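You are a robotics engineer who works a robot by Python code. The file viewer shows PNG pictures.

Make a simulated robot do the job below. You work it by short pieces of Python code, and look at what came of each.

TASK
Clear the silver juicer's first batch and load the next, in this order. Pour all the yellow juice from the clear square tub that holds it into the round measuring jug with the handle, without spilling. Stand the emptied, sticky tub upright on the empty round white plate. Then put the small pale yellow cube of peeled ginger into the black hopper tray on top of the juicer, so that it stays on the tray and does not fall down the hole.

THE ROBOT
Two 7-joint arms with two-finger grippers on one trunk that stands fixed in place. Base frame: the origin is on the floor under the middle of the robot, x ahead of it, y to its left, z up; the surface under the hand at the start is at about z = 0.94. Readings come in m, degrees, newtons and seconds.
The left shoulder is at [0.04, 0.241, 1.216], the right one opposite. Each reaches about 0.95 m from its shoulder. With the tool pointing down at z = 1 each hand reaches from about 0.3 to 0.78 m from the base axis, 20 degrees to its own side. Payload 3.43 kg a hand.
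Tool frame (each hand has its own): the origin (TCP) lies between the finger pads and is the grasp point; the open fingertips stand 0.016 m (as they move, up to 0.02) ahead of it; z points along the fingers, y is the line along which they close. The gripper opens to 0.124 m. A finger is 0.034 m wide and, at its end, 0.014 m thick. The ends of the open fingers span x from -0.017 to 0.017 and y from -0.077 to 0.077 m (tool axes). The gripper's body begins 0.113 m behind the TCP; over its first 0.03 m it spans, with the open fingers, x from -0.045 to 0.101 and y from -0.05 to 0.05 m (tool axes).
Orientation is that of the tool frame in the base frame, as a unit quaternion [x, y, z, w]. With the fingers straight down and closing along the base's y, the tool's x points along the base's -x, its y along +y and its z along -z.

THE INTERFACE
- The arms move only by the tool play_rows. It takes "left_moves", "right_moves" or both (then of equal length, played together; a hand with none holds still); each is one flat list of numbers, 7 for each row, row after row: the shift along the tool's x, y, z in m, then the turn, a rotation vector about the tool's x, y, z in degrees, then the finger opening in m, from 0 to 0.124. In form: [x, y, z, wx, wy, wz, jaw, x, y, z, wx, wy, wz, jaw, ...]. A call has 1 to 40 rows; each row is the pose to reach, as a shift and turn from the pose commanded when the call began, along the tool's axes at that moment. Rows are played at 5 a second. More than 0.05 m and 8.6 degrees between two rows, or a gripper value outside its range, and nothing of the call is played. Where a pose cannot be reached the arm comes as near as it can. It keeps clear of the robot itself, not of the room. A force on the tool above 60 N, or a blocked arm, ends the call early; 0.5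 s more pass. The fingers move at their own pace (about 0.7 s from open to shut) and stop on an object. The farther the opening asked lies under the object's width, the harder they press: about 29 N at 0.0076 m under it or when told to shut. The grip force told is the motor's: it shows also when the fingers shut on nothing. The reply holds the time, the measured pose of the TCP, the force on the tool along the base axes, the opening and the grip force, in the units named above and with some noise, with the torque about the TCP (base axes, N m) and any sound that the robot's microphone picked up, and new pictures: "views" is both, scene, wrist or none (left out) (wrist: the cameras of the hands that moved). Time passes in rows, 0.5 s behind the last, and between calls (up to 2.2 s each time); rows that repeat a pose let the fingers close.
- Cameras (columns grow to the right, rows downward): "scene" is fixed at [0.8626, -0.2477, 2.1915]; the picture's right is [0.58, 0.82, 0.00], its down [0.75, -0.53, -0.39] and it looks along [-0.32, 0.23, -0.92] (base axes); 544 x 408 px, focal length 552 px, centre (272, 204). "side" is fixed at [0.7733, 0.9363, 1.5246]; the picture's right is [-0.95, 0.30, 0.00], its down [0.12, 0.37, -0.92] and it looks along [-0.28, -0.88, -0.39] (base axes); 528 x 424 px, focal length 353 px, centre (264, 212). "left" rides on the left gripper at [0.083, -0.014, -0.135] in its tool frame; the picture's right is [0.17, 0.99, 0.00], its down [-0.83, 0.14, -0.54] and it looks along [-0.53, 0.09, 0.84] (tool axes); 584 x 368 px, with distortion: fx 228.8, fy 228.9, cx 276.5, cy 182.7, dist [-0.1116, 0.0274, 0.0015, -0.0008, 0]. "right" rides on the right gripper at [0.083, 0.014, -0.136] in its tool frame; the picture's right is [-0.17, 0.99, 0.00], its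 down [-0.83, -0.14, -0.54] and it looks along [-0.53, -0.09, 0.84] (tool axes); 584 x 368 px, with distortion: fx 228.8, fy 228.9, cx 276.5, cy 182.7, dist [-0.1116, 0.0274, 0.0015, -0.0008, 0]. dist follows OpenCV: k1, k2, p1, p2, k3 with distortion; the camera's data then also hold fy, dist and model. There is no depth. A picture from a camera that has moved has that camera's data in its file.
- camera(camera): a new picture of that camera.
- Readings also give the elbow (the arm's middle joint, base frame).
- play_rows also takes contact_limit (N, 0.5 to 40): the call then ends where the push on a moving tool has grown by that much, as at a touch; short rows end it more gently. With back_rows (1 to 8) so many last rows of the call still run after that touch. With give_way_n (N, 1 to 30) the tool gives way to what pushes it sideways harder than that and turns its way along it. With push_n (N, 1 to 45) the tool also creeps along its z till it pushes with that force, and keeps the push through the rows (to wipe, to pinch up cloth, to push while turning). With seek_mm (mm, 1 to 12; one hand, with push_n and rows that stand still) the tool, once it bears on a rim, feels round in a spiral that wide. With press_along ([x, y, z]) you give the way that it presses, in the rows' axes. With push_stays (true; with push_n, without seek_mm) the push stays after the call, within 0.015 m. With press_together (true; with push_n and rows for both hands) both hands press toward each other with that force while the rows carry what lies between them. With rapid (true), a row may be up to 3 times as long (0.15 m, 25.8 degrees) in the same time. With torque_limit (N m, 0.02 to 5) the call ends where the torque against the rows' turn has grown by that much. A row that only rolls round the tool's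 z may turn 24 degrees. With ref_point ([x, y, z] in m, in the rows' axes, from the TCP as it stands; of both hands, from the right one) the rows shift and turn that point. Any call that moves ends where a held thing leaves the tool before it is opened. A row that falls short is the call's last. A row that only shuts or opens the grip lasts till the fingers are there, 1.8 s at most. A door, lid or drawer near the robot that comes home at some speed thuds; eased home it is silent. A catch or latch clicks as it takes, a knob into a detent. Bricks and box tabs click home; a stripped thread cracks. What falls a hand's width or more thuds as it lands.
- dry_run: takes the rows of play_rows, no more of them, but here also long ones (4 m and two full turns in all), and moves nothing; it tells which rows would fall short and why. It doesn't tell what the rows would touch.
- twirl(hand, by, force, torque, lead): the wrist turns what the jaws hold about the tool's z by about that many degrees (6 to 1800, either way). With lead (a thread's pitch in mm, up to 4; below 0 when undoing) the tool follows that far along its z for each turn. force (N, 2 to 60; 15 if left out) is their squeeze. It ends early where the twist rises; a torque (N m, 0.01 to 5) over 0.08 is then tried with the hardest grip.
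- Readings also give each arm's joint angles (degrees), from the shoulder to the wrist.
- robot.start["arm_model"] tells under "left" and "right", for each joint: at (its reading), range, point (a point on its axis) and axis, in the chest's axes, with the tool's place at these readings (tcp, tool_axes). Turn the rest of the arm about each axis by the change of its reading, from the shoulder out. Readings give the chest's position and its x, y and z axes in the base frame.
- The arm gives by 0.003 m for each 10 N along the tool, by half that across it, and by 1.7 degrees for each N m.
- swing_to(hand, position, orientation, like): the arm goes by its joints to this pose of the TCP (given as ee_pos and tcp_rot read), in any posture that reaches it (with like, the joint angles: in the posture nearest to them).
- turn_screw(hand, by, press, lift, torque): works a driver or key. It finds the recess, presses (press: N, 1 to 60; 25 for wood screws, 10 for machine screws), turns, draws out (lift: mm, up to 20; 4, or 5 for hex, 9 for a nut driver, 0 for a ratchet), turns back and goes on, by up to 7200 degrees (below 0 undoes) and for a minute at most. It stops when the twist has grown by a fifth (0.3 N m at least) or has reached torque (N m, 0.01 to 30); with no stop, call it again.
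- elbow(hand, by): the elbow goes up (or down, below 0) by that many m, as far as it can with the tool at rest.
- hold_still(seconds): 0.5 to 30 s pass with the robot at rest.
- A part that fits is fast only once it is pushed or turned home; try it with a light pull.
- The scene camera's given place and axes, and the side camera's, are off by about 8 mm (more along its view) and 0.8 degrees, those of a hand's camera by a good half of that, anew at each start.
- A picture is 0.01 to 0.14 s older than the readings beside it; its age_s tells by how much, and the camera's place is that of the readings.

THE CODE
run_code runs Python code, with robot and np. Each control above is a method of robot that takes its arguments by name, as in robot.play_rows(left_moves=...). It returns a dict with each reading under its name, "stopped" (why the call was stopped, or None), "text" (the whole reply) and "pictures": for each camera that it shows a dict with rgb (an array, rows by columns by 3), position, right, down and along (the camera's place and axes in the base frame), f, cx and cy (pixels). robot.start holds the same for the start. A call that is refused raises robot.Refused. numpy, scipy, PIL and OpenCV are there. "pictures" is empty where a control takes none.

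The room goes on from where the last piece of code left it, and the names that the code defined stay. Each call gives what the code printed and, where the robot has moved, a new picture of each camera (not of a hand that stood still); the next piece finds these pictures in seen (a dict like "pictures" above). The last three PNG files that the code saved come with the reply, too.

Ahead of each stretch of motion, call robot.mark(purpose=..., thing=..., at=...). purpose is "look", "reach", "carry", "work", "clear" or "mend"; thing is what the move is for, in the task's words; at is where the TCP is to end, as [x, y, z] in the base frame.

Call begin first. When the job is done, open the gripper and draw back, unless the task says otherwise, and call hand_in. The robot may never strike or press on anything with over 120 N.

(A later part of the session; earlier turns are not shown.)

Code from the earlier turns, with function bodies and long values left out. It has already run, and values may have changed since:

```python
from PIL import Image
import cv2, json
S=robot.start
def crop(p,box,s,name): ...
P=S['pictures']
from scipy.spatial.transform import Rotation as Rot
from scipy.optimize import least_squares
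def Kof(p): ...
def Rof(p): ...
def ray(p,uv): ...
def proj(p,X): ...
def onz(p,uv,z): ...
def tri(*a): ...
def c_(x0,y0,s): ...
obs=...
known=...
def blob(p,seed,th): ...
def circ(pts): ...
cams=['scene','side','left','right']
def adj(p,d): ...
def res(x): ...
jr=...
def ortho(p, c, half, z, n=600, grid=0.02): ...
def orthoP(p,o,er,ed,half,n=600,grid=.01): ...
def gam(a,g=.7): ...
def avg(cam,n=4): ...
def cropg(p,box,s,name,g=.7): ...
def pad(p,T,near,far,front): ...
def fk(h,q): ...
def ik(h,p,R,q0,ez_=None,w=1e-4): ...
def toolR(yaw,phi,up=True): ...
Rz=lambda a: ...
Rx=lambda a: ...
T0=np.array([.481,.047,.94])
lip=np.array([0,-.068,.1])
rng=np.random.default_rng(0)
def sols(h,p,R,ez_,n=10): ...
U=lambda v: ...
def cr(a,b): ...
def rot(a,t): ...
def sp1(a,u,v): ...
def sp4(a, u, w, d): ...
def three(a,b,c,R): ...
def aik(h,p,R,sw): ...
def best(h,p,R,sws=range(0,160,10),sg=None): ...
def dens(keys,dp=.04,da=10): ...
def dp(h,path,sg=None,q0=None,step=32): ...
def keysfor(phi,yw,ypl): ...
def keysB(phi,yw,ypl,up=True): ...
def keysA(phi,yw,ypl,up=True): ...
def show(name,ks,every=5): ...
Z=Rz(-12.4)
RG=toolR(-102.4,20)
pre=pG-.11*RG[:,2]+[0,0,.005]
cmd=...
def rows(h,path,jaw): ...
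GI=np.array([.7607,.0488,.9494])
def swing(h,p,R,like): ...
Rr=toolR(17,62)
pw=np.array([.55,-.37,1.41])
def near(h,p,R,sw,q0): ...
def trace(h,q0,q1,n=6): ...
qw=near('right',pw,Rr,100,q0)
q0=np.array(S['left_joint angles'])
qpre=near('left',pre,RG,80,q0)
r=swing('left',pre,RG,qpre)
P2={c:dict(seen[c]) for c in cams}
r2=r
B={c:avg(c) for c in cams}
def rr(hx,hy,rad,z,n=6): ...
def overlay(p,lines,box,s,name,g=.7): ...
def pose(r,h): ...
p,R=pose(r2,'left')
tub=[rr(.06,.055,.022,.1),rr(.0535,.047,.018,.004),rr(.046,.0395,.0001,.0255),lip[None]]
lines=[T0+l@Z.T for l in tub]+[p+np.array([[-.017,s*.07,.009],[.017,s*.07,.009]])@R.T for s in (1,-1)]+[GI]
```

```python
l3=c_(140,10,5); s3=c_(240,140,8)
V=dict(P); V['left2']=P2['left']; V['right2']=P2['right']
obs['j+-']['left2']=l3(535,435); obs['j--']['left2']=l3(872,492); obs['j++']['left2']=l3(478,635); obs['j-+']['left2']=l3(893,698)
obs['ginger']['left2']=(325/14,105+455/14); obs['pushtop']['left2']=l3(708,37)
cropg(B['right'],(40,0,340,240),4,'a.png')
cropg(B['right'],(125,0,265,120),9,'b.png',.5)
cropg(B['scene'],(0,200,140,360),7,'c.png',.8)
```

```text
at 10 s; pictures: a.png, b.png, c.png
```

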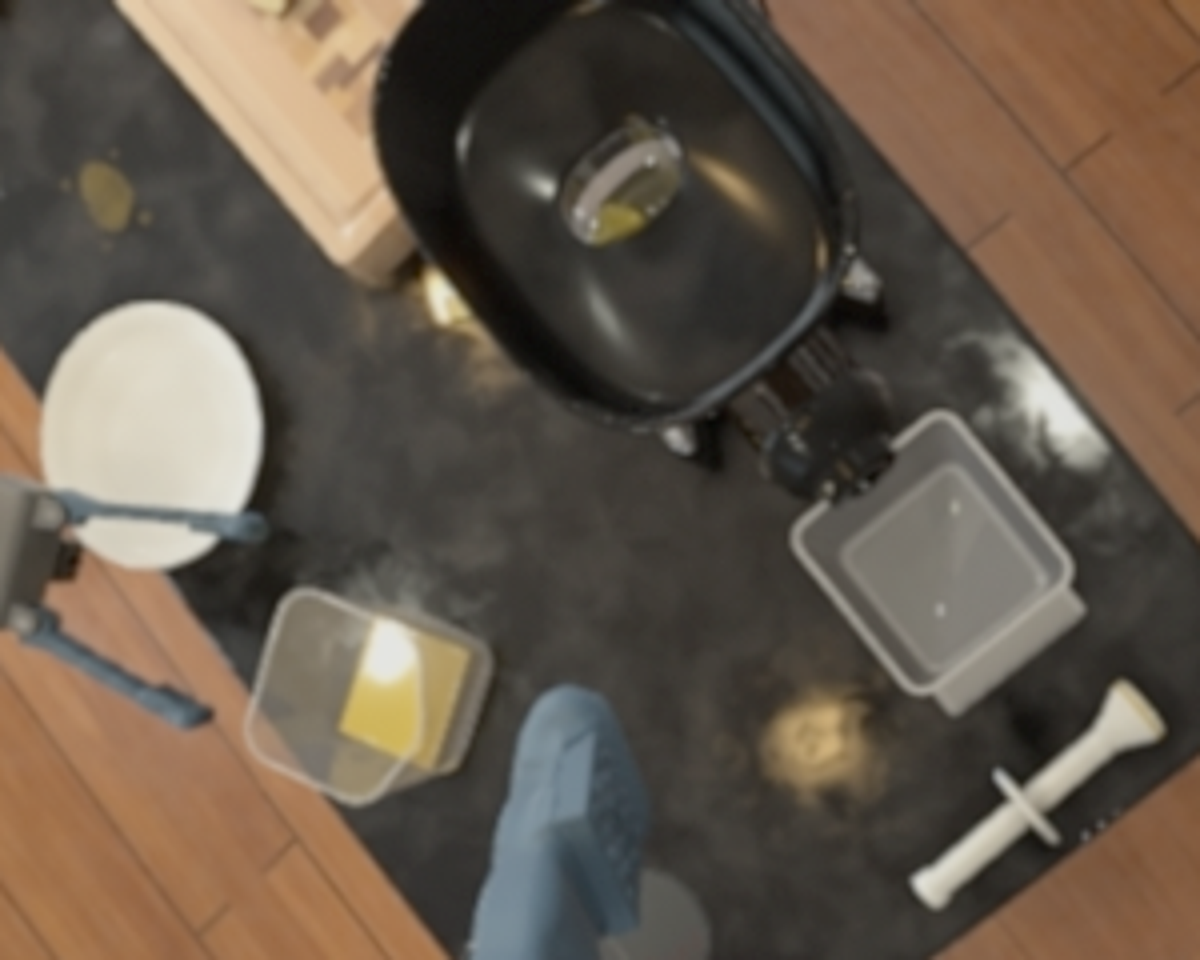

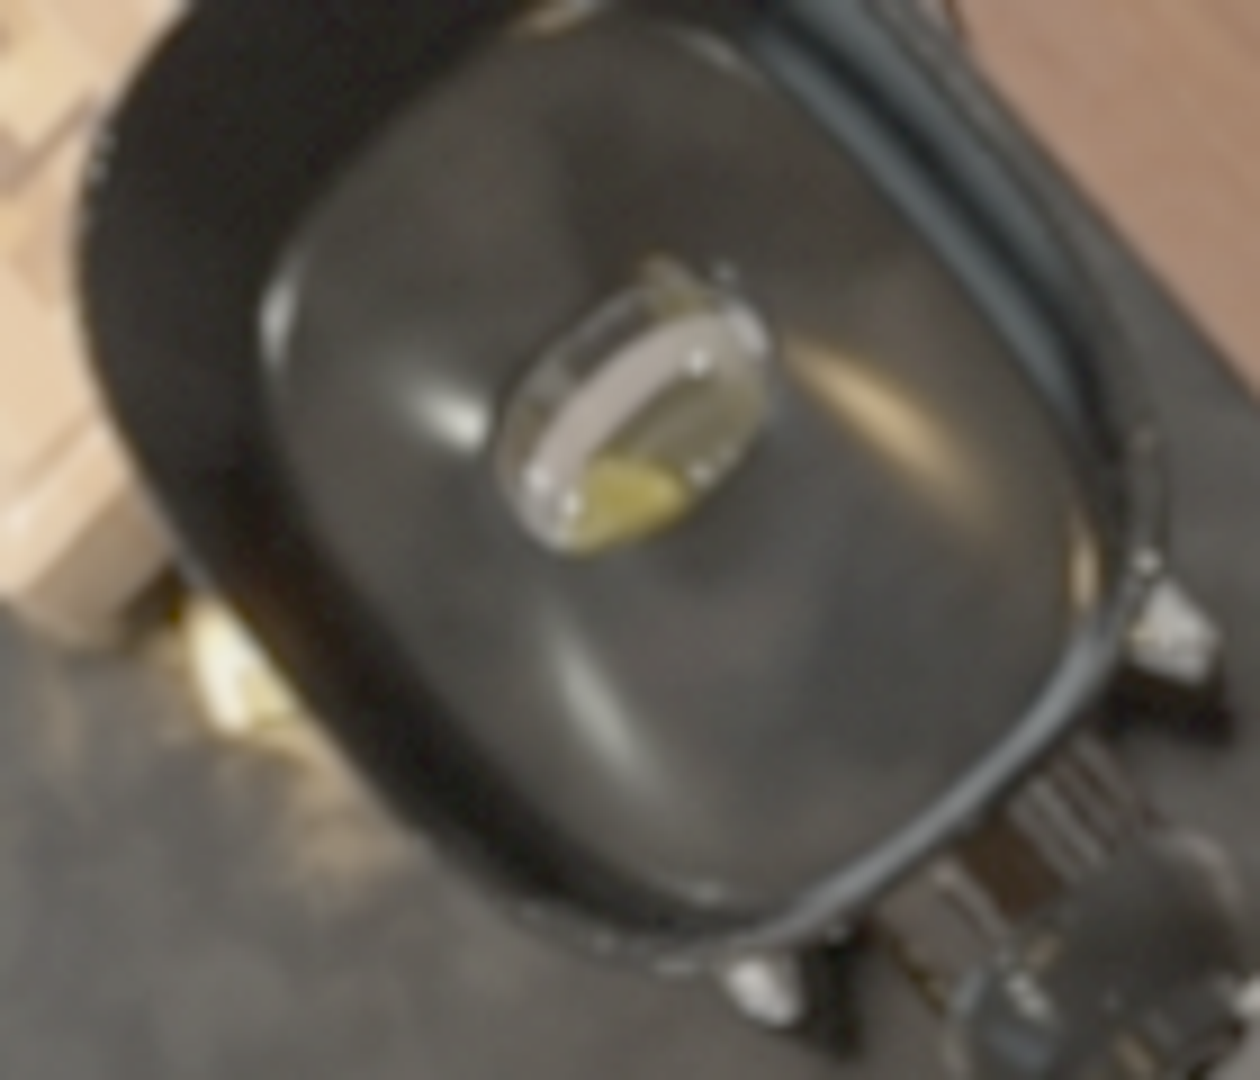

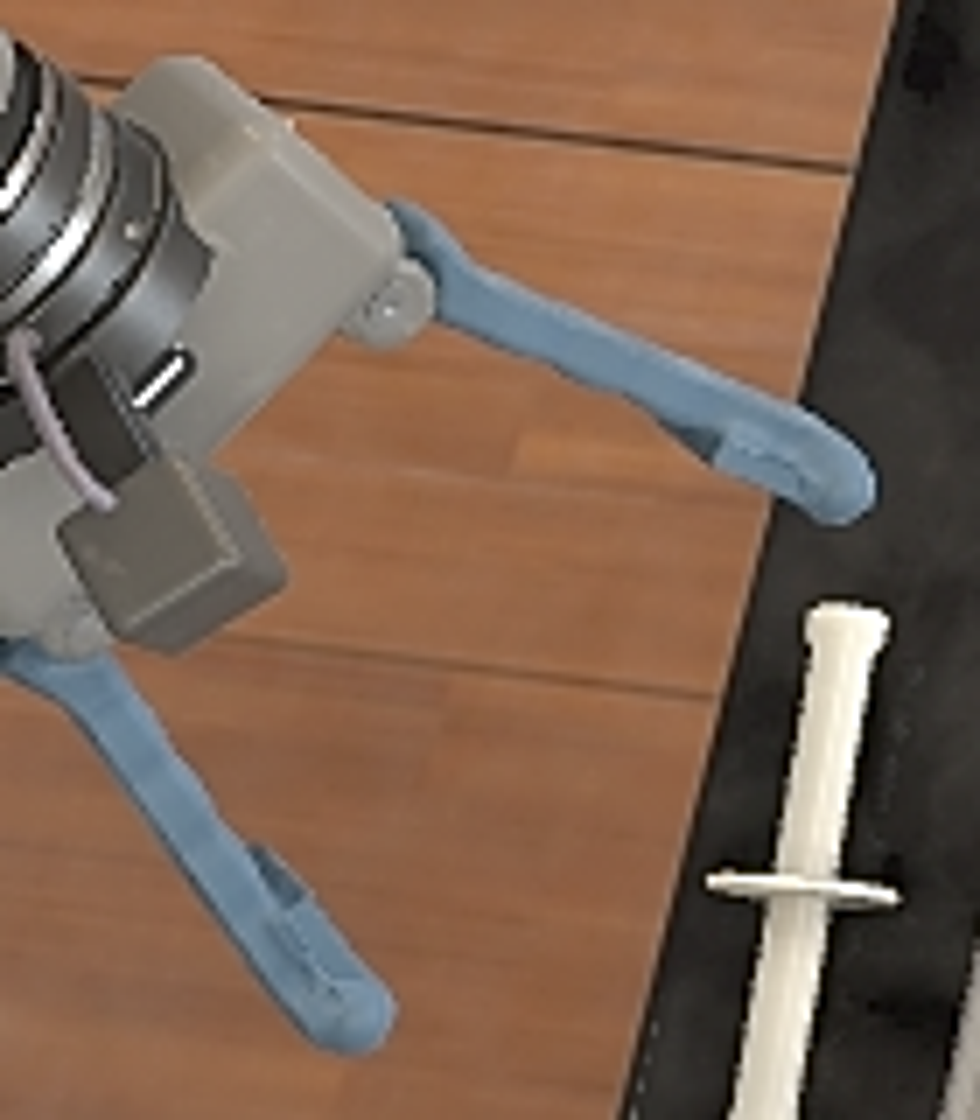

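```python
r3=c_(40,0,4); s6=c_(0,200,7)
obs['stain']['right2']=r3(106,195); obs['hole']['right2']=r3(622,184); obs['pushtop']['right2']=r3(925,892); obs['pushdisc']['right2']=r3(1026,806)
obs['j+-']['right2']=r3(471,652); obs['j--']['right2']=r3(432,769); obs['j-+']['right2']=r3(339,729)
pl2,Rl2=pose(r2,'left'); pr2,Rr2=pose(r2,'right')
known2=known+[('scene',pl2+Rl2@[0,.07,.009],s3(613,263)),('scene',pl2+Rl2@[0,-.07,.009],s3(816,662)),
 ('scene',pr2+Rr2@[0,-.07,.009],s6(832,486)),('scene',pr2+Rr2@[0,.07,.009],s6(348,1008)),
 ('right2',pl2+Rl2@[0,.07,.009],r3(192,714)),('right2',pl2+Rl2@[0,-.07,.009],r3(246,527))]
known2=[k for i,k in enumerate(known2) if i not in (4,5,6,7,10,11)]+[(c,X-[.005,0,0],uv) for c,X,uv in known[4:]]
# tool-fixed points seen by both hand cameras: pad rear corners (near, far) and hinge pins
a=c_(130,130,8);b=c_(330,135,8);a2=c_(335,160,8);b2=c_(140,160,8)
toolobs=[('left',-1,1,a(372,352)),('left',-1,-1,a(392,628)),('left',1,1,a2(272,325)),('left',1,-1,a2(168,567)),
 ('right',1,1,b(342,350)),('right',1,-1,b(326,606)),('right',-1,1,b2(368,350)),('right',-1,-1,b2(478,572))]
def bundle(V,obs,known,x00):
    names=list(obs)
    def res(x):
        Q={v:adj(V[v],x[6*cams.index(v.rstrip('0123456789')):][:6]) for v in V}; r=[]
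        for i,c in enumerate(cams):
            k=1 if i<2 else .6
            r+=list(x[6*i:6*i+3]/(np.array([.005,.005,.008])*k))+list(x[6*i+3:6*i+6]/(np.radians(.5)*k))
        for j,n in enumerate(names):
            X=x[27+3*j:30+3*j]
            for c,uv in obs[n].items(): r+=list((proj(Q[c],X)[0]-uv)/(.5 if n[0]=='j' else .9))
            if n=='stain': r.append((X[2]-.94)/.004)
        for c,X,uv in known: r+=list((proj(Q[c],X)[0]-uv)/1.)
        for c,sy,sx,uv in toolobs:
            p,R=pose(S,c); r+=list((proj(Q[c],p+R@(x[24:27]*[sx,sy,1]))[0]-uv)/1.)
        return np.array(r)
    x0=np.r_[x00,.012,.055,-.026,np.concatenate([tri(*[(V[c],uv) for c,uv in obs[n].items()])[0] for n in names])]
    x=least_squares(res,x0,loss='soft_l1',x_scale=.01).x
    return {c:x[6*i:6*i+6] for i,c in enumerate(cams)},x[24:27]
D,padc=bundle(V,obs,known2,np.zeros(24)); print(padc)
for c in cams: print(c,D[c][:3],np.degrees(D[c][3:]))
Q={v:adj(V[v],D[v.rstrip('0123456789')]) for v in V}
W={n:tri(*[(Q[c],uv) for c,uv in obs[n].items()]) for n in obs}
for n in W: print(n,W[n])
for c,X,uv in known2: print(c,proj(Q[c],X)[0]-uv)
jc=np.mean([W[k][0] for k in ('j--','j-+','j++','j+-')],0); d=W['j++'][0]+W['j+-'][0]-W['j--'][0]-W['j-+'][0]; print(jc,np.degrees(np.arctan2(d[1],d[0])),np.linalg.norm(d)/2)
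for z in (1.08,1.085,1.09): print(z,[circ(np.array([onz(Q[c],u,z) for u in jr[c]]))[:2] for c in jr])
T1=jc-[0,0,.0255]
lines=[T1+l@Z.T for l in tub]+[pl2+np.array([[-.017,s*.07,.009],[.017,s*.07,.009]])@Rl2.T for s in (1,-1)]
overlay(Q['left2'],lines,(140,10,400,220),5,'a.png')
```

```text
[ 0.0119  0.0552 -0.0245]
scene [ 0.0015 -0.0028 -0.0088] [ 0.2641 -0.1857 -0.0406]
side [-0.0018  0.0022  0.0064] [-0.0612 -0.0328 -0.0843]
left [ 0.002  -0.0004  0.0063] [ 0.7888 -0.0203  0.1819]
right [-0.001  -0.0046  0.0016] [ 0.0985  0.4135 -0.3992]
j-- (array([0.4222, 0.0185, 0.964 ]), [0.0001, 0.0015, 0.0022, 0.0004, 0.001, 0.0005])
j-+ (array([0.4394, 0.0958, 0.965 ]), [0.0003, 0.001, 0.0009, 0.0007, 0.0003, 0.0007])
j++ (array([0.5294, 0.0765, 0.9662]), [0.0007, 0.0009, 0.0006, 0.0006, 0.0016])
j+- (array([ 0.511 , -0.0016,  0.9642]), [0.0006, 0.001, 0.0002, 0.001, 0.0009])
ginger (array([0.7555, 0.0505, 0.9466]), [0.0009, 0.0008, 0.0011, 0.0007, 0.0013])
tubspout (array([ 0.463 , -0.0187,  1.0393]), [0.0011, 0.0018, 0.002, 0.0002])
stain (array([0.8193, 0.378 , 0.9406]), [0.0002, 0.0003, 0.0003, 0.0002])
pushtop (array([ 0.4022, -0.3466,  0.9707]), [0.001, 0.001, 0.0004, 0.0009, 0.0016, 0.0006])
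pushdisc (array([ 0.4702, -0.403 ,  0.9637]), [0.0009, 0.0006, 0.0013, 0.001, 0.0012])
board (array([0.7701, 0.1294, 0.9755]), [0.0017, 0.0015, 0.0003])
hole (array([ 0.726 , -0.1985,  1.2205]), [0.0012, 0.0015, 0.0018, 0.0013])
plate (array([0.635 , 0.2942, 0.96  ]), [0.0006, 0.0002, 0.0005, 0.0002])
side [0.3195 0.3053]
side [0.529  0.0236]
side [-0.1369 -0.019 ]
side [-0.8577  0.3803]
scene [-0.0973  0.1215]
scene [-0.209   0.0357]
right2 [1.0573 0.5647]
right2 [0.6207 0.0134]
scene [ 0.1756 -0.6448]
scene [ 0.0054 -0.5704]
scene [-0.2263  0.5824]
scene [-0.0019  0.2163]
[0.4755 0.0473 0.9648] -12.438771362142463 0.09156338399121763
1.08 [(array([ 0.3237, -0.1451]), np.float64(0.058982106847845446)), (array([ 0.3265, -0.146 ]), np.float64(0.0598219375994256)), (array([ 0.3278, -0.1479]), np.float64(0.05917572267006434))]
1.085 [(array([ 0.3261, -0.1456]), np.float64(0.058718956315472394)), (array([ 0.3262, -0.146 ]), np.float64(0.059249405403041217)), (array([ 0.3277, -0.1454]), np.float64(0.058611749591454335))]
1.09 [(array([ 0.3286, -0.146 ]), np.float64(0.05845580578310179)), (array([ 0.3259, -0.146 ]), np.float64(0.05867687320665563)), (array([ 0.3276, -0.1429]), np.float64(0.0580477765128435))]
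at 10 s; pictures: a.png
```

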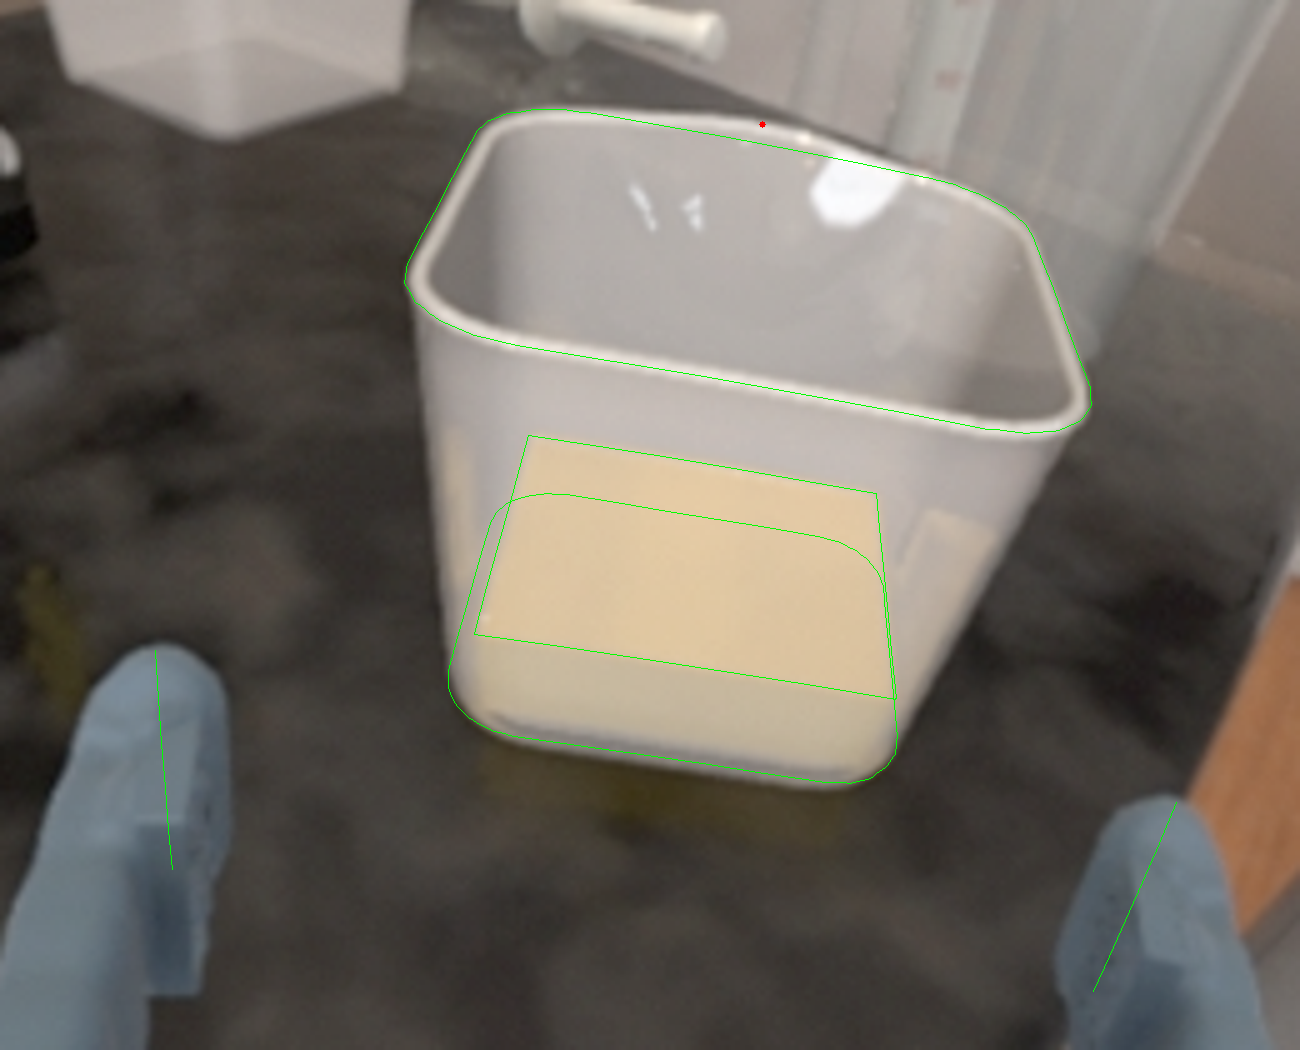

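```python
T0=np.array([.4755,.0473,.9393]); J=np.array([.3267,-.1457,1.085]); PL=np.array([.635,.294,.946]); GI=W['ginger'][0]
Rg=toolR(-90,14); tg=np.array([0,.0165,.026]); RG=Z@Rg; pG=T0+Z@tg
sm=lambda s:s*s*(3-2*s)
def rint(Ra,Rb,s): return Ra@Rot.from_rotvec(Rot.from_matrix(Ra.T@Rb).as_rotvec()*s).as_matrix()
def bez(pts,s):
    pts=[np.array(p,float) for p in pts]
    while len(pts)>1: pts=[a+(b-a)*s for a,b in zip(pts,pts[1:])]
    return pts[0]
def play(h,path,jaw,**k):
    r=robot.play_rows(**{h+'_moves':rows(h,path,jaw)},**k)
    cmd[h]=(path[-1][0].copy(),path[-1][1].copy()) if r['stopped'] is None else pose(r,h)
    p,R=pose(r,h)
    print('stopped',r['stopped'],'t',r['t'],'pos',p,'err',p-path[-1][0],Rot.from_matrix(R@path[-1][1].T).as_rotvec(degrees=True).round(2),'F',r[h+'_wrist_force'],'T',r[h+'_ft_torque'],'w',r[h+'_width'],r[h+'_grip_force'],'q',r[h+'_joint angles'],'el',r[h+'_elbow'],[l for l in r['text'].split('\n') if not l.startswith(('left_','right_','chest','t:'))])
    return r
p0,Ra=cmd['left']
path=[(bez([p0,T0+Z@[0,.09,.04],T0+Z@[0,.055,.027],pG],sm(s)),rint(Ra,RG,sm(s))) for s in np.linspace(0,1,11)[1:]]
ks=[path[-1],(pG+[0,0,.06],RG)]
for th,back,hh in ((15,.07,.08),(50,.015,.035),(80,.015,.02),(110,.01,.02),(50,.015,.045),(15,.07,.08)):
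    Rt=Rz(-40)@Rx(th); ks.append((J+Rz(-40)@[0,back,hh]+Rt@(tg-lip),Rt@Rg))
ks+=[(PL+Rz(20)@tg+[0,0,.05],Rz(20)@Rg),(PL+Rz(20)@tg,Rz(20)@Rg)]
dr=robot.dry_run(left_moves=rows('left',ks,.124))['text']; print(dr)
if 'short' not in dr or 'no row' in dr.lower():
    robot.mark(purpose='reach',thing='clear square tub of juice',at=pG.tolist())
    r=play('left',path,.124)
```

```text
every row is in reach
stopped None t 12.1 pos [0.4777 0.0631 0.9655] err [-0.0013 -0.0003  0.0002] [ 0.34  0.01 -0.21] F [0.3, -0.1, 0.0] T [-0.01, 0.01, 0.02] w 0.124 0.1 q [51.6, 47.0, -64.8, 92.8, -60.1, 72.9, -106.1] el [0.2592, 0.4902, 1.0577] ["left joints allow a turn about the tool's z of: [70.0, -330.0]"]
at 12 s; pictures: scene, left, side
```

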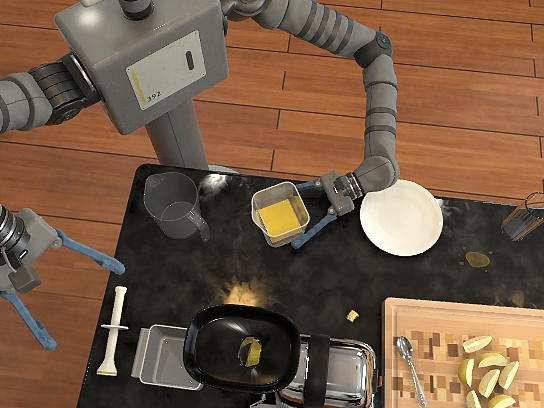

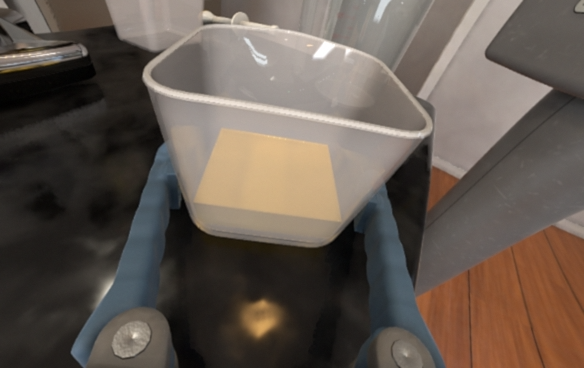

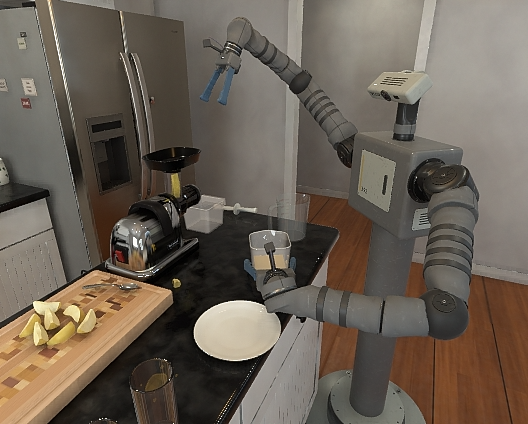

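```python
def cam(c): return adj(robot.camera(camera=c)['pictures'][c],D[c])
def tublines(p,R):
    Rt=R@Rg.T; return [p+(l-tg)@Rt.T for l in tub]
c0=cam('left'); overlay(c0,tublines(pG,RG),(120,10,450,270),4,'a.png')
robot.mark(purpose='reach',thing='clear square tub of juice',at=pG.tolist())
r=play('left',[(pG,RG)]*3,.098)
c1=cam('left'); overlay(c1,tublines(pG,RG),(120,10,450,270),4,'b.png')
r=robot.hold_still(seconds=2); print(r['t'],r['left_width'],r['left_grip_force'],r['left_wrist_force'],r['left_ft_torque'])
c2=cam('left'); overlay(c2,tublines(pG,RG),(120,10,450,270),4,'c.png')
def shift(a,b,box):
    g=lambda p:cv2.cvtColor(np.array(p['rgb']).astype(np.uint8),cv2.COLOR_RGB2GRAY)[box[1]:box[3],box[0]:box[2]].astype(np.float32)
    return cv2.findTransformECC(g(a),g(b),np.eye(2,3,dtype=np.float32),cv2.MOTION_TRANSLATION,(3,200,1e-7),None,5)[1][:,2]
bx=[(135,55,200,110),(385,95,445,150),(185,215,350,260)]
print([shift(c0,c1,b) for b in bx],[shift(c1,c2,b) for b in bx])
```

```text
stopped None t 13.5 pos [0.4778 0.0631 0.9656] err [-0.0012 -0.0003  0.0003] [-0.05  0.2  -0.02] F [-1.1, 0.3, 0.2] T [0.02, -0.04, -0.02] w 0.1094 27.8 q [51.4, 46.9, -64.6, 92.6, -59.8, 73.1, -106.5] el [0.2613, 0.4896, 1.0598] ["left joints allow a turn about the tool's z of: [70.0, -330.0]"]
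15.5 0.1094 27.7 [-0.3, 0.6, 0.7] [0.02, -0.04, 0.04]
[array([ 4.3484, -1.2416], dtype=float32), array([ 0.5421, -1.0726], dtype=float32), array([ 1.3619, -0.1454], dtype=float32)] [array([-0.0288,  0.0299], dtype=float32), array([0.0271, 0.0162], dtype=float32), array([-0.0032, -0.0215], dtype=float32)]
at 16 s; pictures: scene, left, side, a.png, b.png, c.png
```

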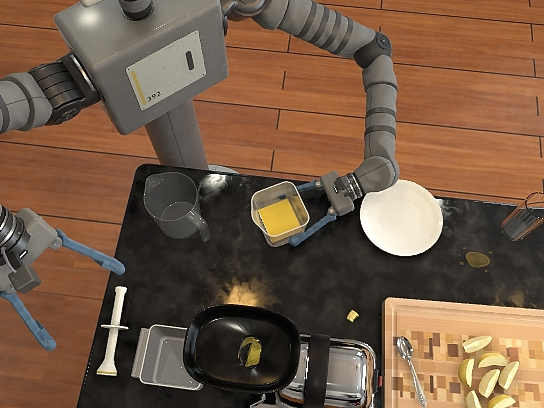

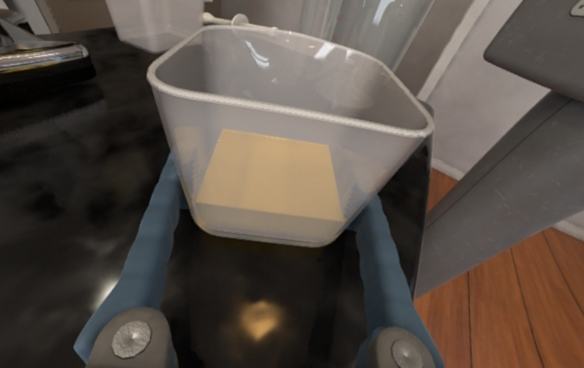

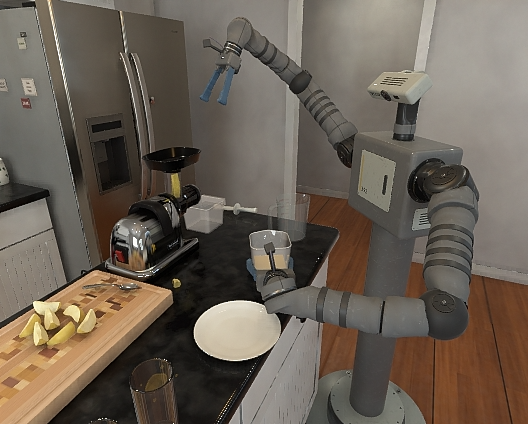

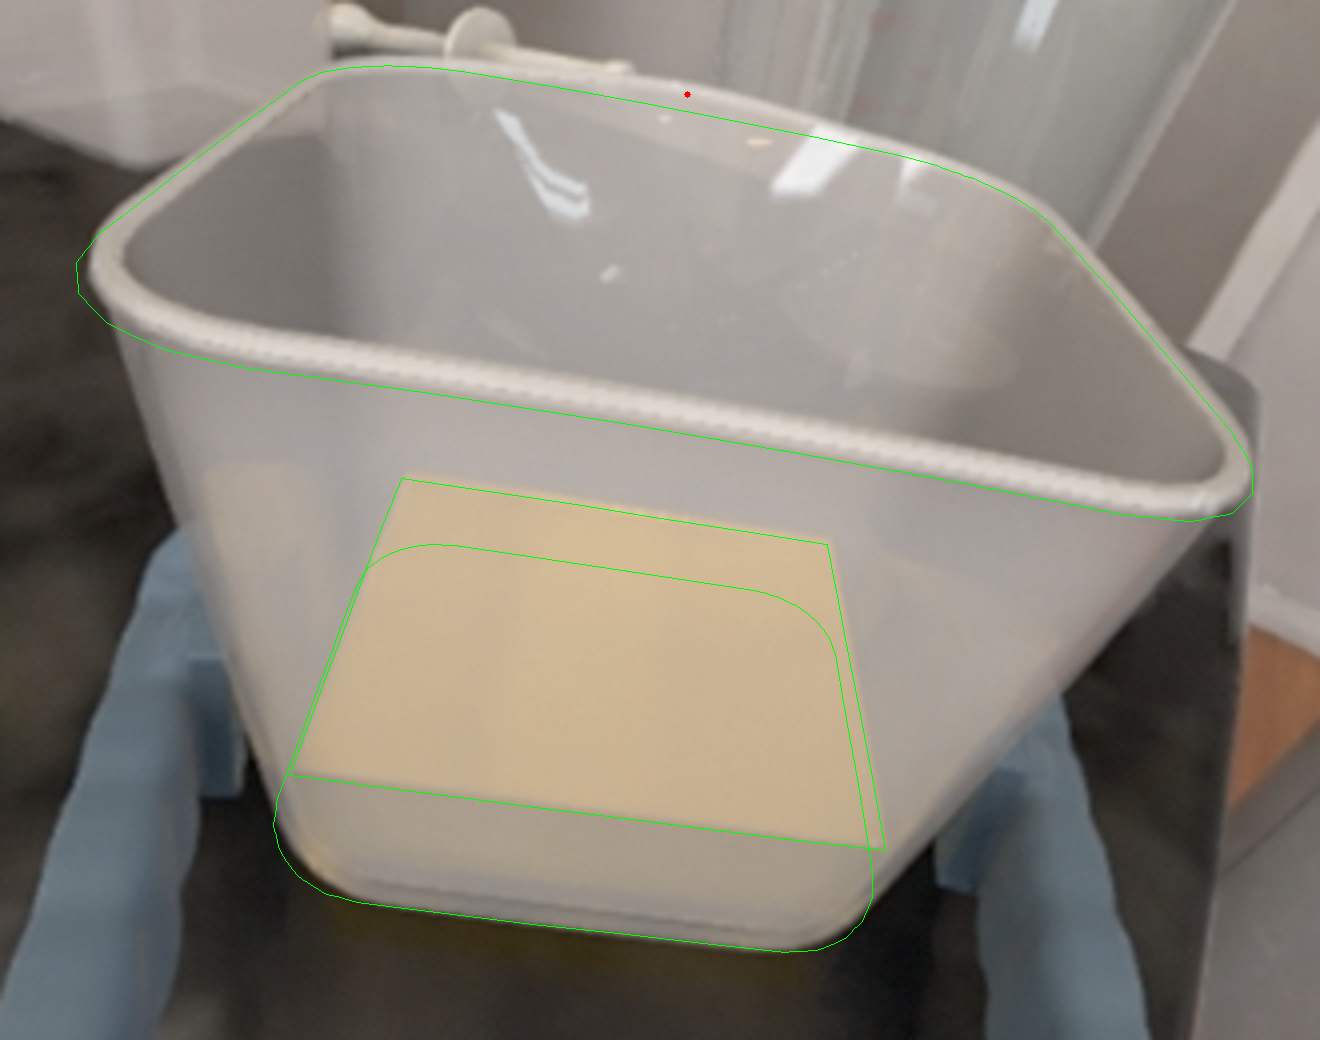

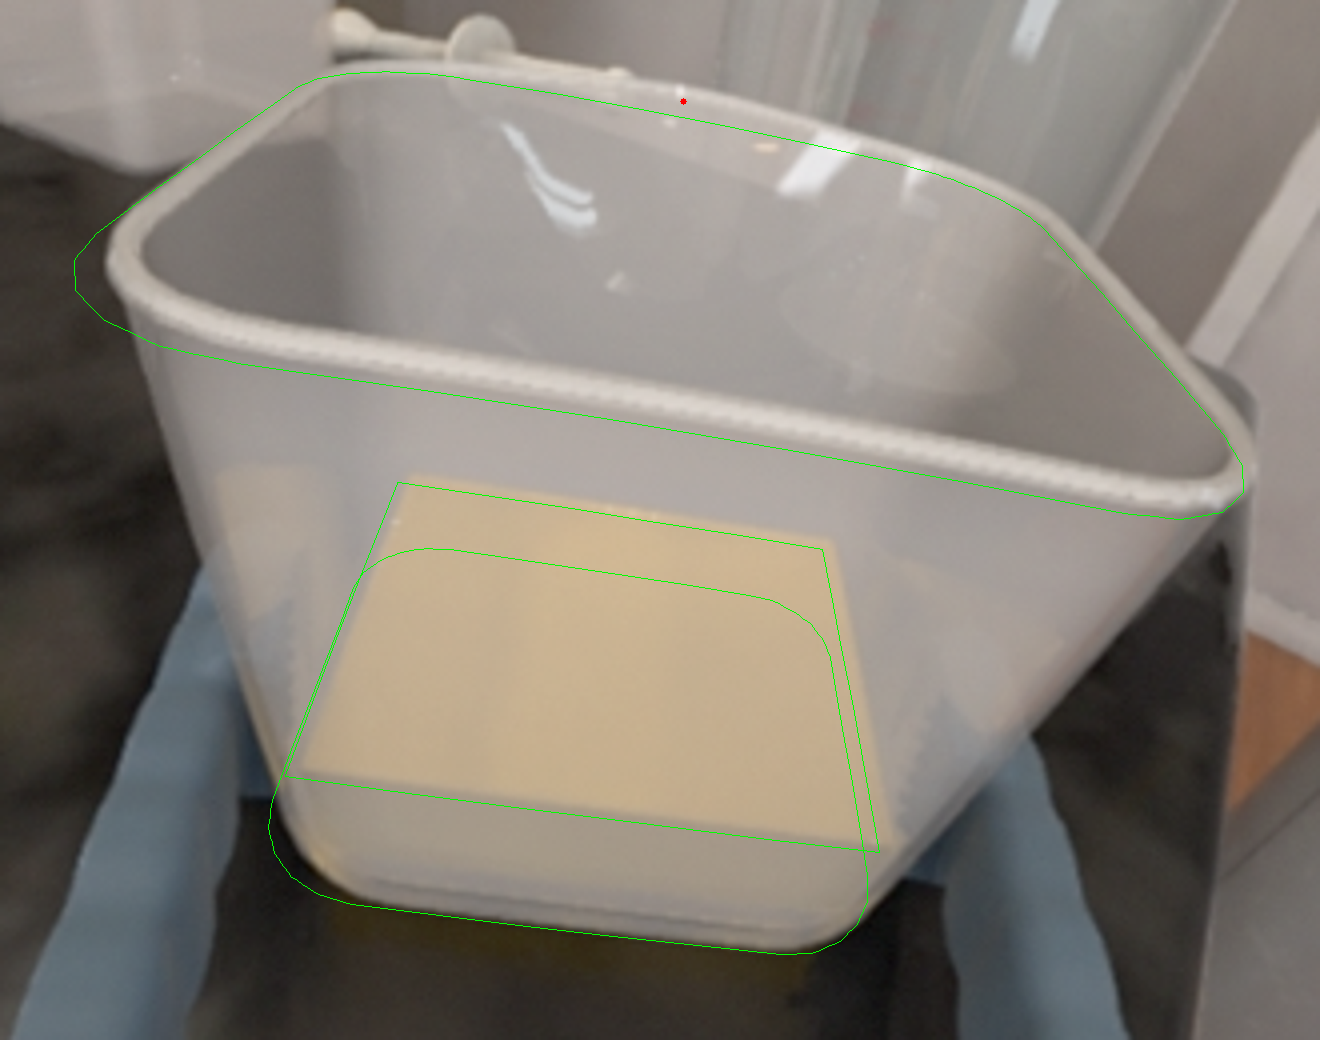

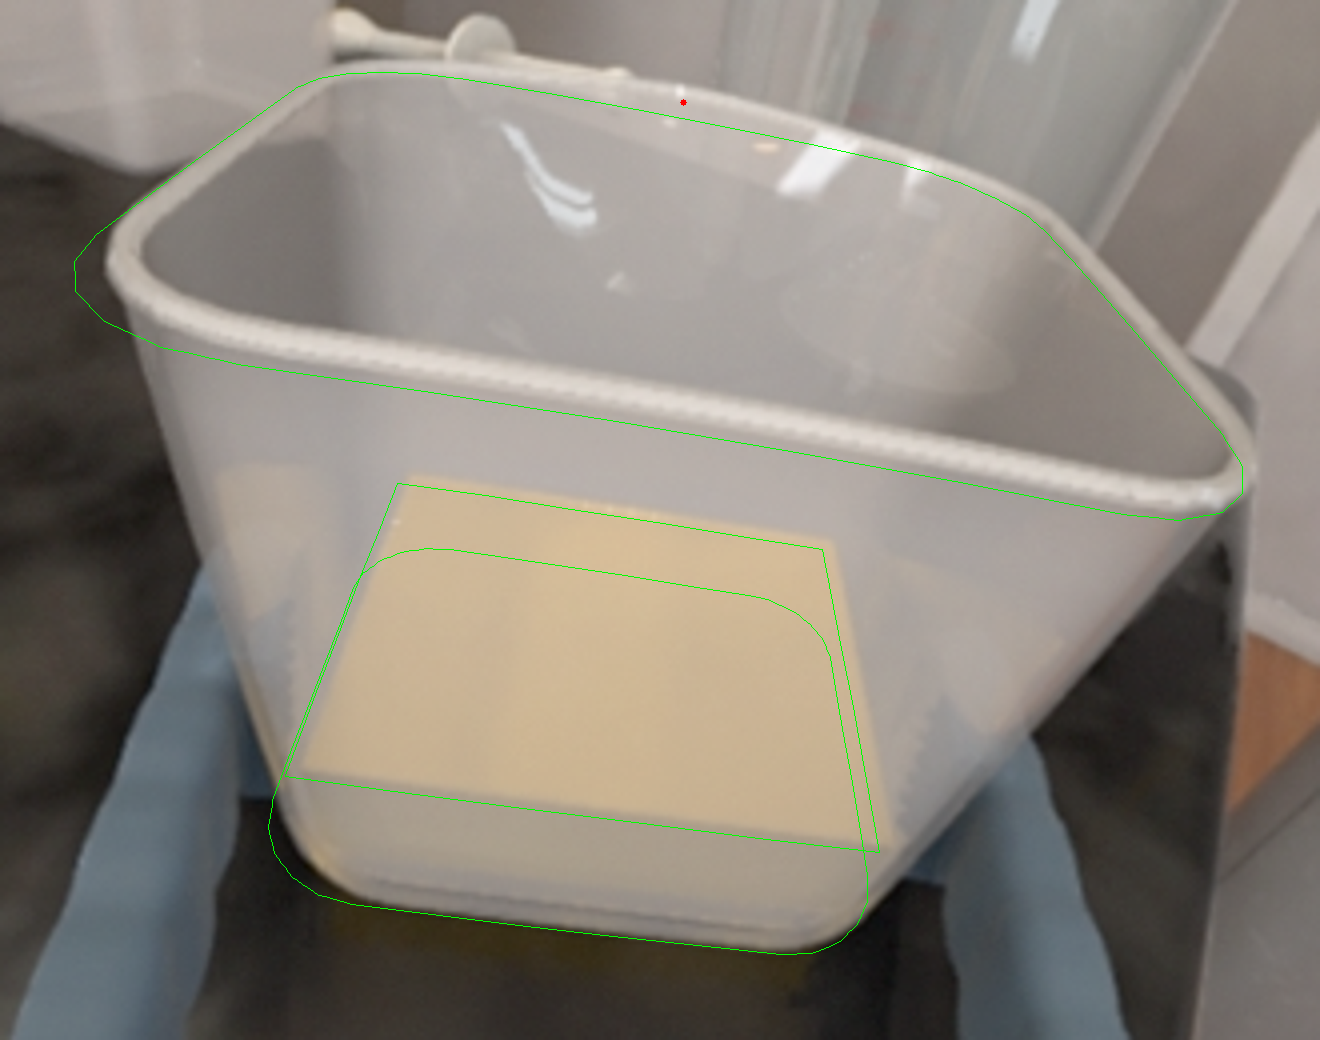

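```python
JW=.098
p1=pG+[0,0,.035]
robot.mark(purpose='carry',thing='clear square tub of juice',at=p1.tolist())
r=play('left',[(pG+(p1-pG)*sm(s),RG) for s in np.linspace(0,1,6)[1:]],JW)
c3=cam('left'); overlay(c3,tublines(*pose(r,'left')),(120,10,450,270),4,'a.png')
print([shift(c2,c3,b) for b in bx])
```

```text
stopped None t 16.9 pos [0.4779 0.0632 0.9995] err [-0.0011 -0.0002 -0.0008] [ 0.12  0.25 -0.06] F [0.1, 0.1, -1.7] T [0.04, 0.01, 0.02] w 0.1094 27.7 q [53.8, 48.1, -63.5, 95.4, -59.7, 72.9, -102.1] el [0.2609, 0.4954, 1.0703] ["left joints allow a turn about the tool's z of: [70.0, -320.0]"]
[array([0.366 , 0.3271], dtype=float32), array([-1.2417, -0.3723], dtype=float32), array([ 0.0444, -0.0671], dtype=float32)]
at 17 s; pictures: scene, left, side, a.png
```

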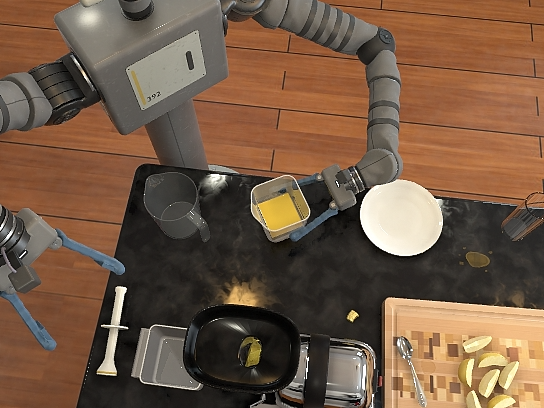

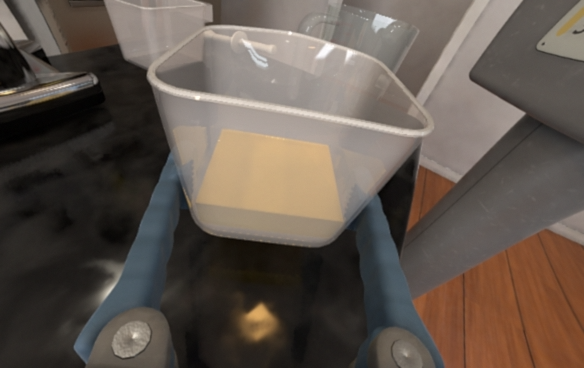

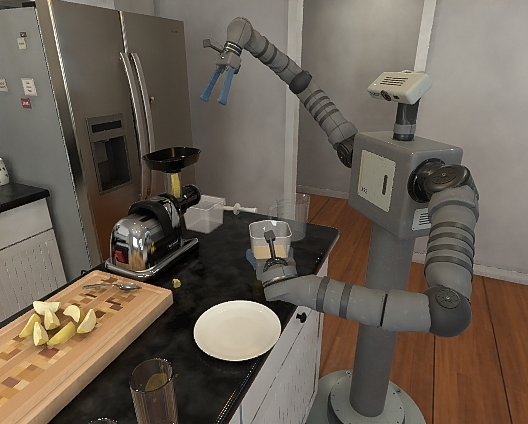

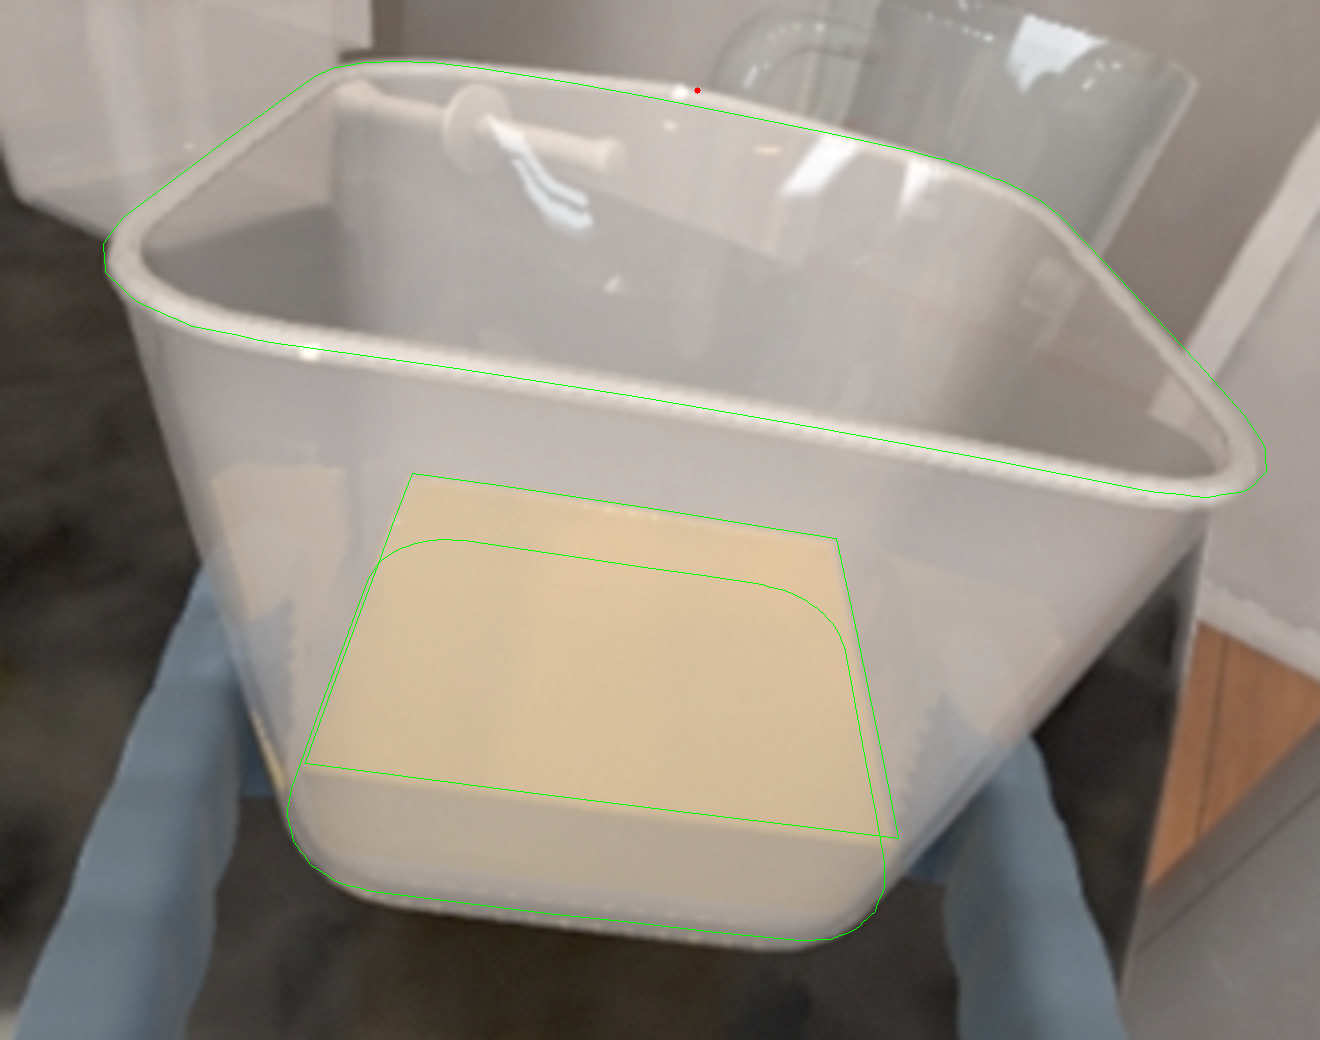

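```python
from scipy.spatial import cKDTree, Delaunay
from scipy.interpolate import PchipInterpolator as PC
def ring(z,inset=0):
    s=z/.1; l=rr(.053+.007*s-inset,.047+.008*s-inset,.018+.004*s,z); l=np.concatenate([np.linspace(a,b,12) for a,b in zip(l,l[1:])])
    f=l[:,1]<0; l[f,1]-=.014*np.clip((z-.05)/.05,0,1)*np.clip(1-np.abs(l[f,0])/.045,0,1); return l
surf=np.concatenate([ring(z) for z in np.linspace(0,.1,26)])
inner=Delaunay(np.concatenate([ring(z,.003)[::3] for z in (.003,.1)]))
g=rng.uniform([-.06,-.07,0],[.06,.06,.1],(60000,3)); g=g[inner.find_simplex(g)>=0]; dv=.12*.13*.1/60000*1e6
print({th:round(dv*((g-[0,-.066,.1])@Rx(th)[2]<0).sum()) for th in range(35,90,5)})
an=np.linspace(0,2*np.pi,120)
jug=np.concatenate([np.c_[np.cos(an)*(.06-.07*d),np.sin(an)*(.06-.07*d),-d+0*an] for d in np.linspace(0,.14,20)]+[np.array([[x,y,z] for x in np.linspace(.06,.112,10) for y in(-.012,0,.012) for z in np.linspace(-.008,-.11,15)])@Rz(13).T])+J
jt=cKDTree(jug)
def tubpose(lp,yw,th):
    Rt=Rz(yw)@Rx(th); return lp+Rt@(tg-lip),Rt@Rg
def clear(p,R): return jt.query(p+(surf-tg)@(R@Rg.T).T)[0].min()
YW=-38
hh=PC([42,55,70,85,112],[.04,.028,.02,.018,.018]); bk=PC([42,60,85,112],[.02,.018,.015,.008])
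pourpose=lambda th:tubpose(J+Rz(YW)@[0,float(bk(th)),float(hh(th))],YW,th)
l0=p1+Z@(lip-tg); l1=J+Rz(YW)@[0,.02,.04]
carry=[tubpose(bez([l0,l0+[0,0,.06],l1+Rz(YW)@[0,.06,.025],l1],sm(s)),-12.4+(YW+12.4)*sm(s),42*sm(s)**1.6) for s in np.linspace(0,1,21)[1:]]
print([round(clear(*a),3) for a in carry]); print([round(clear(*pourpose(t)),3) for t in range(42,113,5)])
print(np.array([a[0] for a in carry[::2]]))
print(robot.dry_run(left_moves=rows('left',carry+[pourpose(t) for t in range(47,113,5)],JW))['text'])
```

```text
{35: 514, 40: 426, 45: 337, 50: 259, 55: 192, 60: 134, 65: 84, 70: 41, 75: 9, 80: 0, 85: 0}
[np.float64(0.094), np.float64(0.094), np.float64(0.093), np.float64(0.093), np.float64(0.091), np.float64(0.088), np.float64(0.085), np.float64(0.081), np.float64(0.075), np.float64(0.066), np.float64(0.056), np.float64(0.046), np.float64(0.038), np.float64(0.03), np.float64(0.024), np.float64(0.019), np.float64(0.015), np.float64(0.012), np.float64(0.01), np.float64(0.01)]
[np.float64(0.01), np.float64(0.011), np.float64(0.014), np.float64(0.016), np.float64(0.016), np.float64(0.018), np.float64(0.02), np.float64(0.023), np.float64(0.026), np.float64(0.03), np.float64(0.033), np.float64(0.035), np.float64(0.035), np.float64(0.035), np.float64(0.034)]
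[[ 0.4793  0.0634  1.0016]
 [ 0.4805  0.0628  1.0114]
 [ 0.4798  0.0602  1.0284]
 [ 0.4743  0.0535  1.049 ]
 [ 0.4633  0.0414  1.0701]
 [ 0.4488  0.0245  1.089 ]
 [ 0.4338  0.0046  1.1045]
 [ 0.4213 -0.015   1.1158]
 [ 0.4129 -0.0309  1.1228]
 [ 0.4087 -0.0402  1.1261]]
every row is in reach
at 17 s; pictures: scene, side
```

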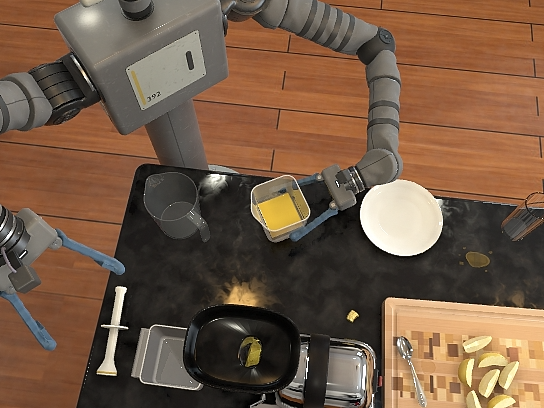

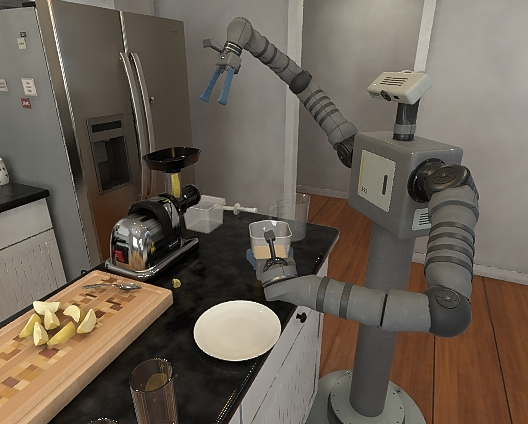

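```python
hh=PC([42,55,70,85,112],[.044,.03,.019,.016,.016])
l1=J+Rz(YW)@[0,.02,.044]
carry=[tubpose(bez([l0,l0+[0,0,.06],l1+Rz(YW)@[0,.06,.025],l1],sm(s)),-12.4+(YW+12.4)*sm(s),42*sm(s)**1.6) for s in np.linspace(0,1,21)[1:]]
robot.mark(purpose='carry',thing='clear square tub of juice to the measuring jug',at=carry[-1][0].tolist())
r=play('left',carry,JW)
rim=J+np.c_[np.cos(an),np.sin(an),0*an]*.0587
def views():
    c=cam('left'); ls=tublines(*pose(r,'left')); ls=[ls[0],ls[3],rim,J]
    overlay(c,ls,(120,0,450,270),4,'a.png'); overlay(cam('scene'),ls,(120,110,300,260),6,'b.png'); overlay(cam('side'),ls,(220,130,350,260),7,'c.png'); return c
c4=views()
```

```text
stopped None t 21.2 pos [ 0.4084 -0.0412  1.129 ] err [ 0.0002  0.0002 -0.0015] [-0.1   0.24 -0.03] F [0.8, -0.2, -2.0] T [0.08, -0.04, -0.02] w 0.1094 27.8 q [95.3, 25.6, -78.1, 99.5, -85.8, 98.3, -81.5] el [0.3823, 0.3709, 1.254] ["left joints allow a turn about the tool's z of: [90.0, -300.0]"]
at 21 s; pictures: scene, left, side, a.png, b.png, c.png
```

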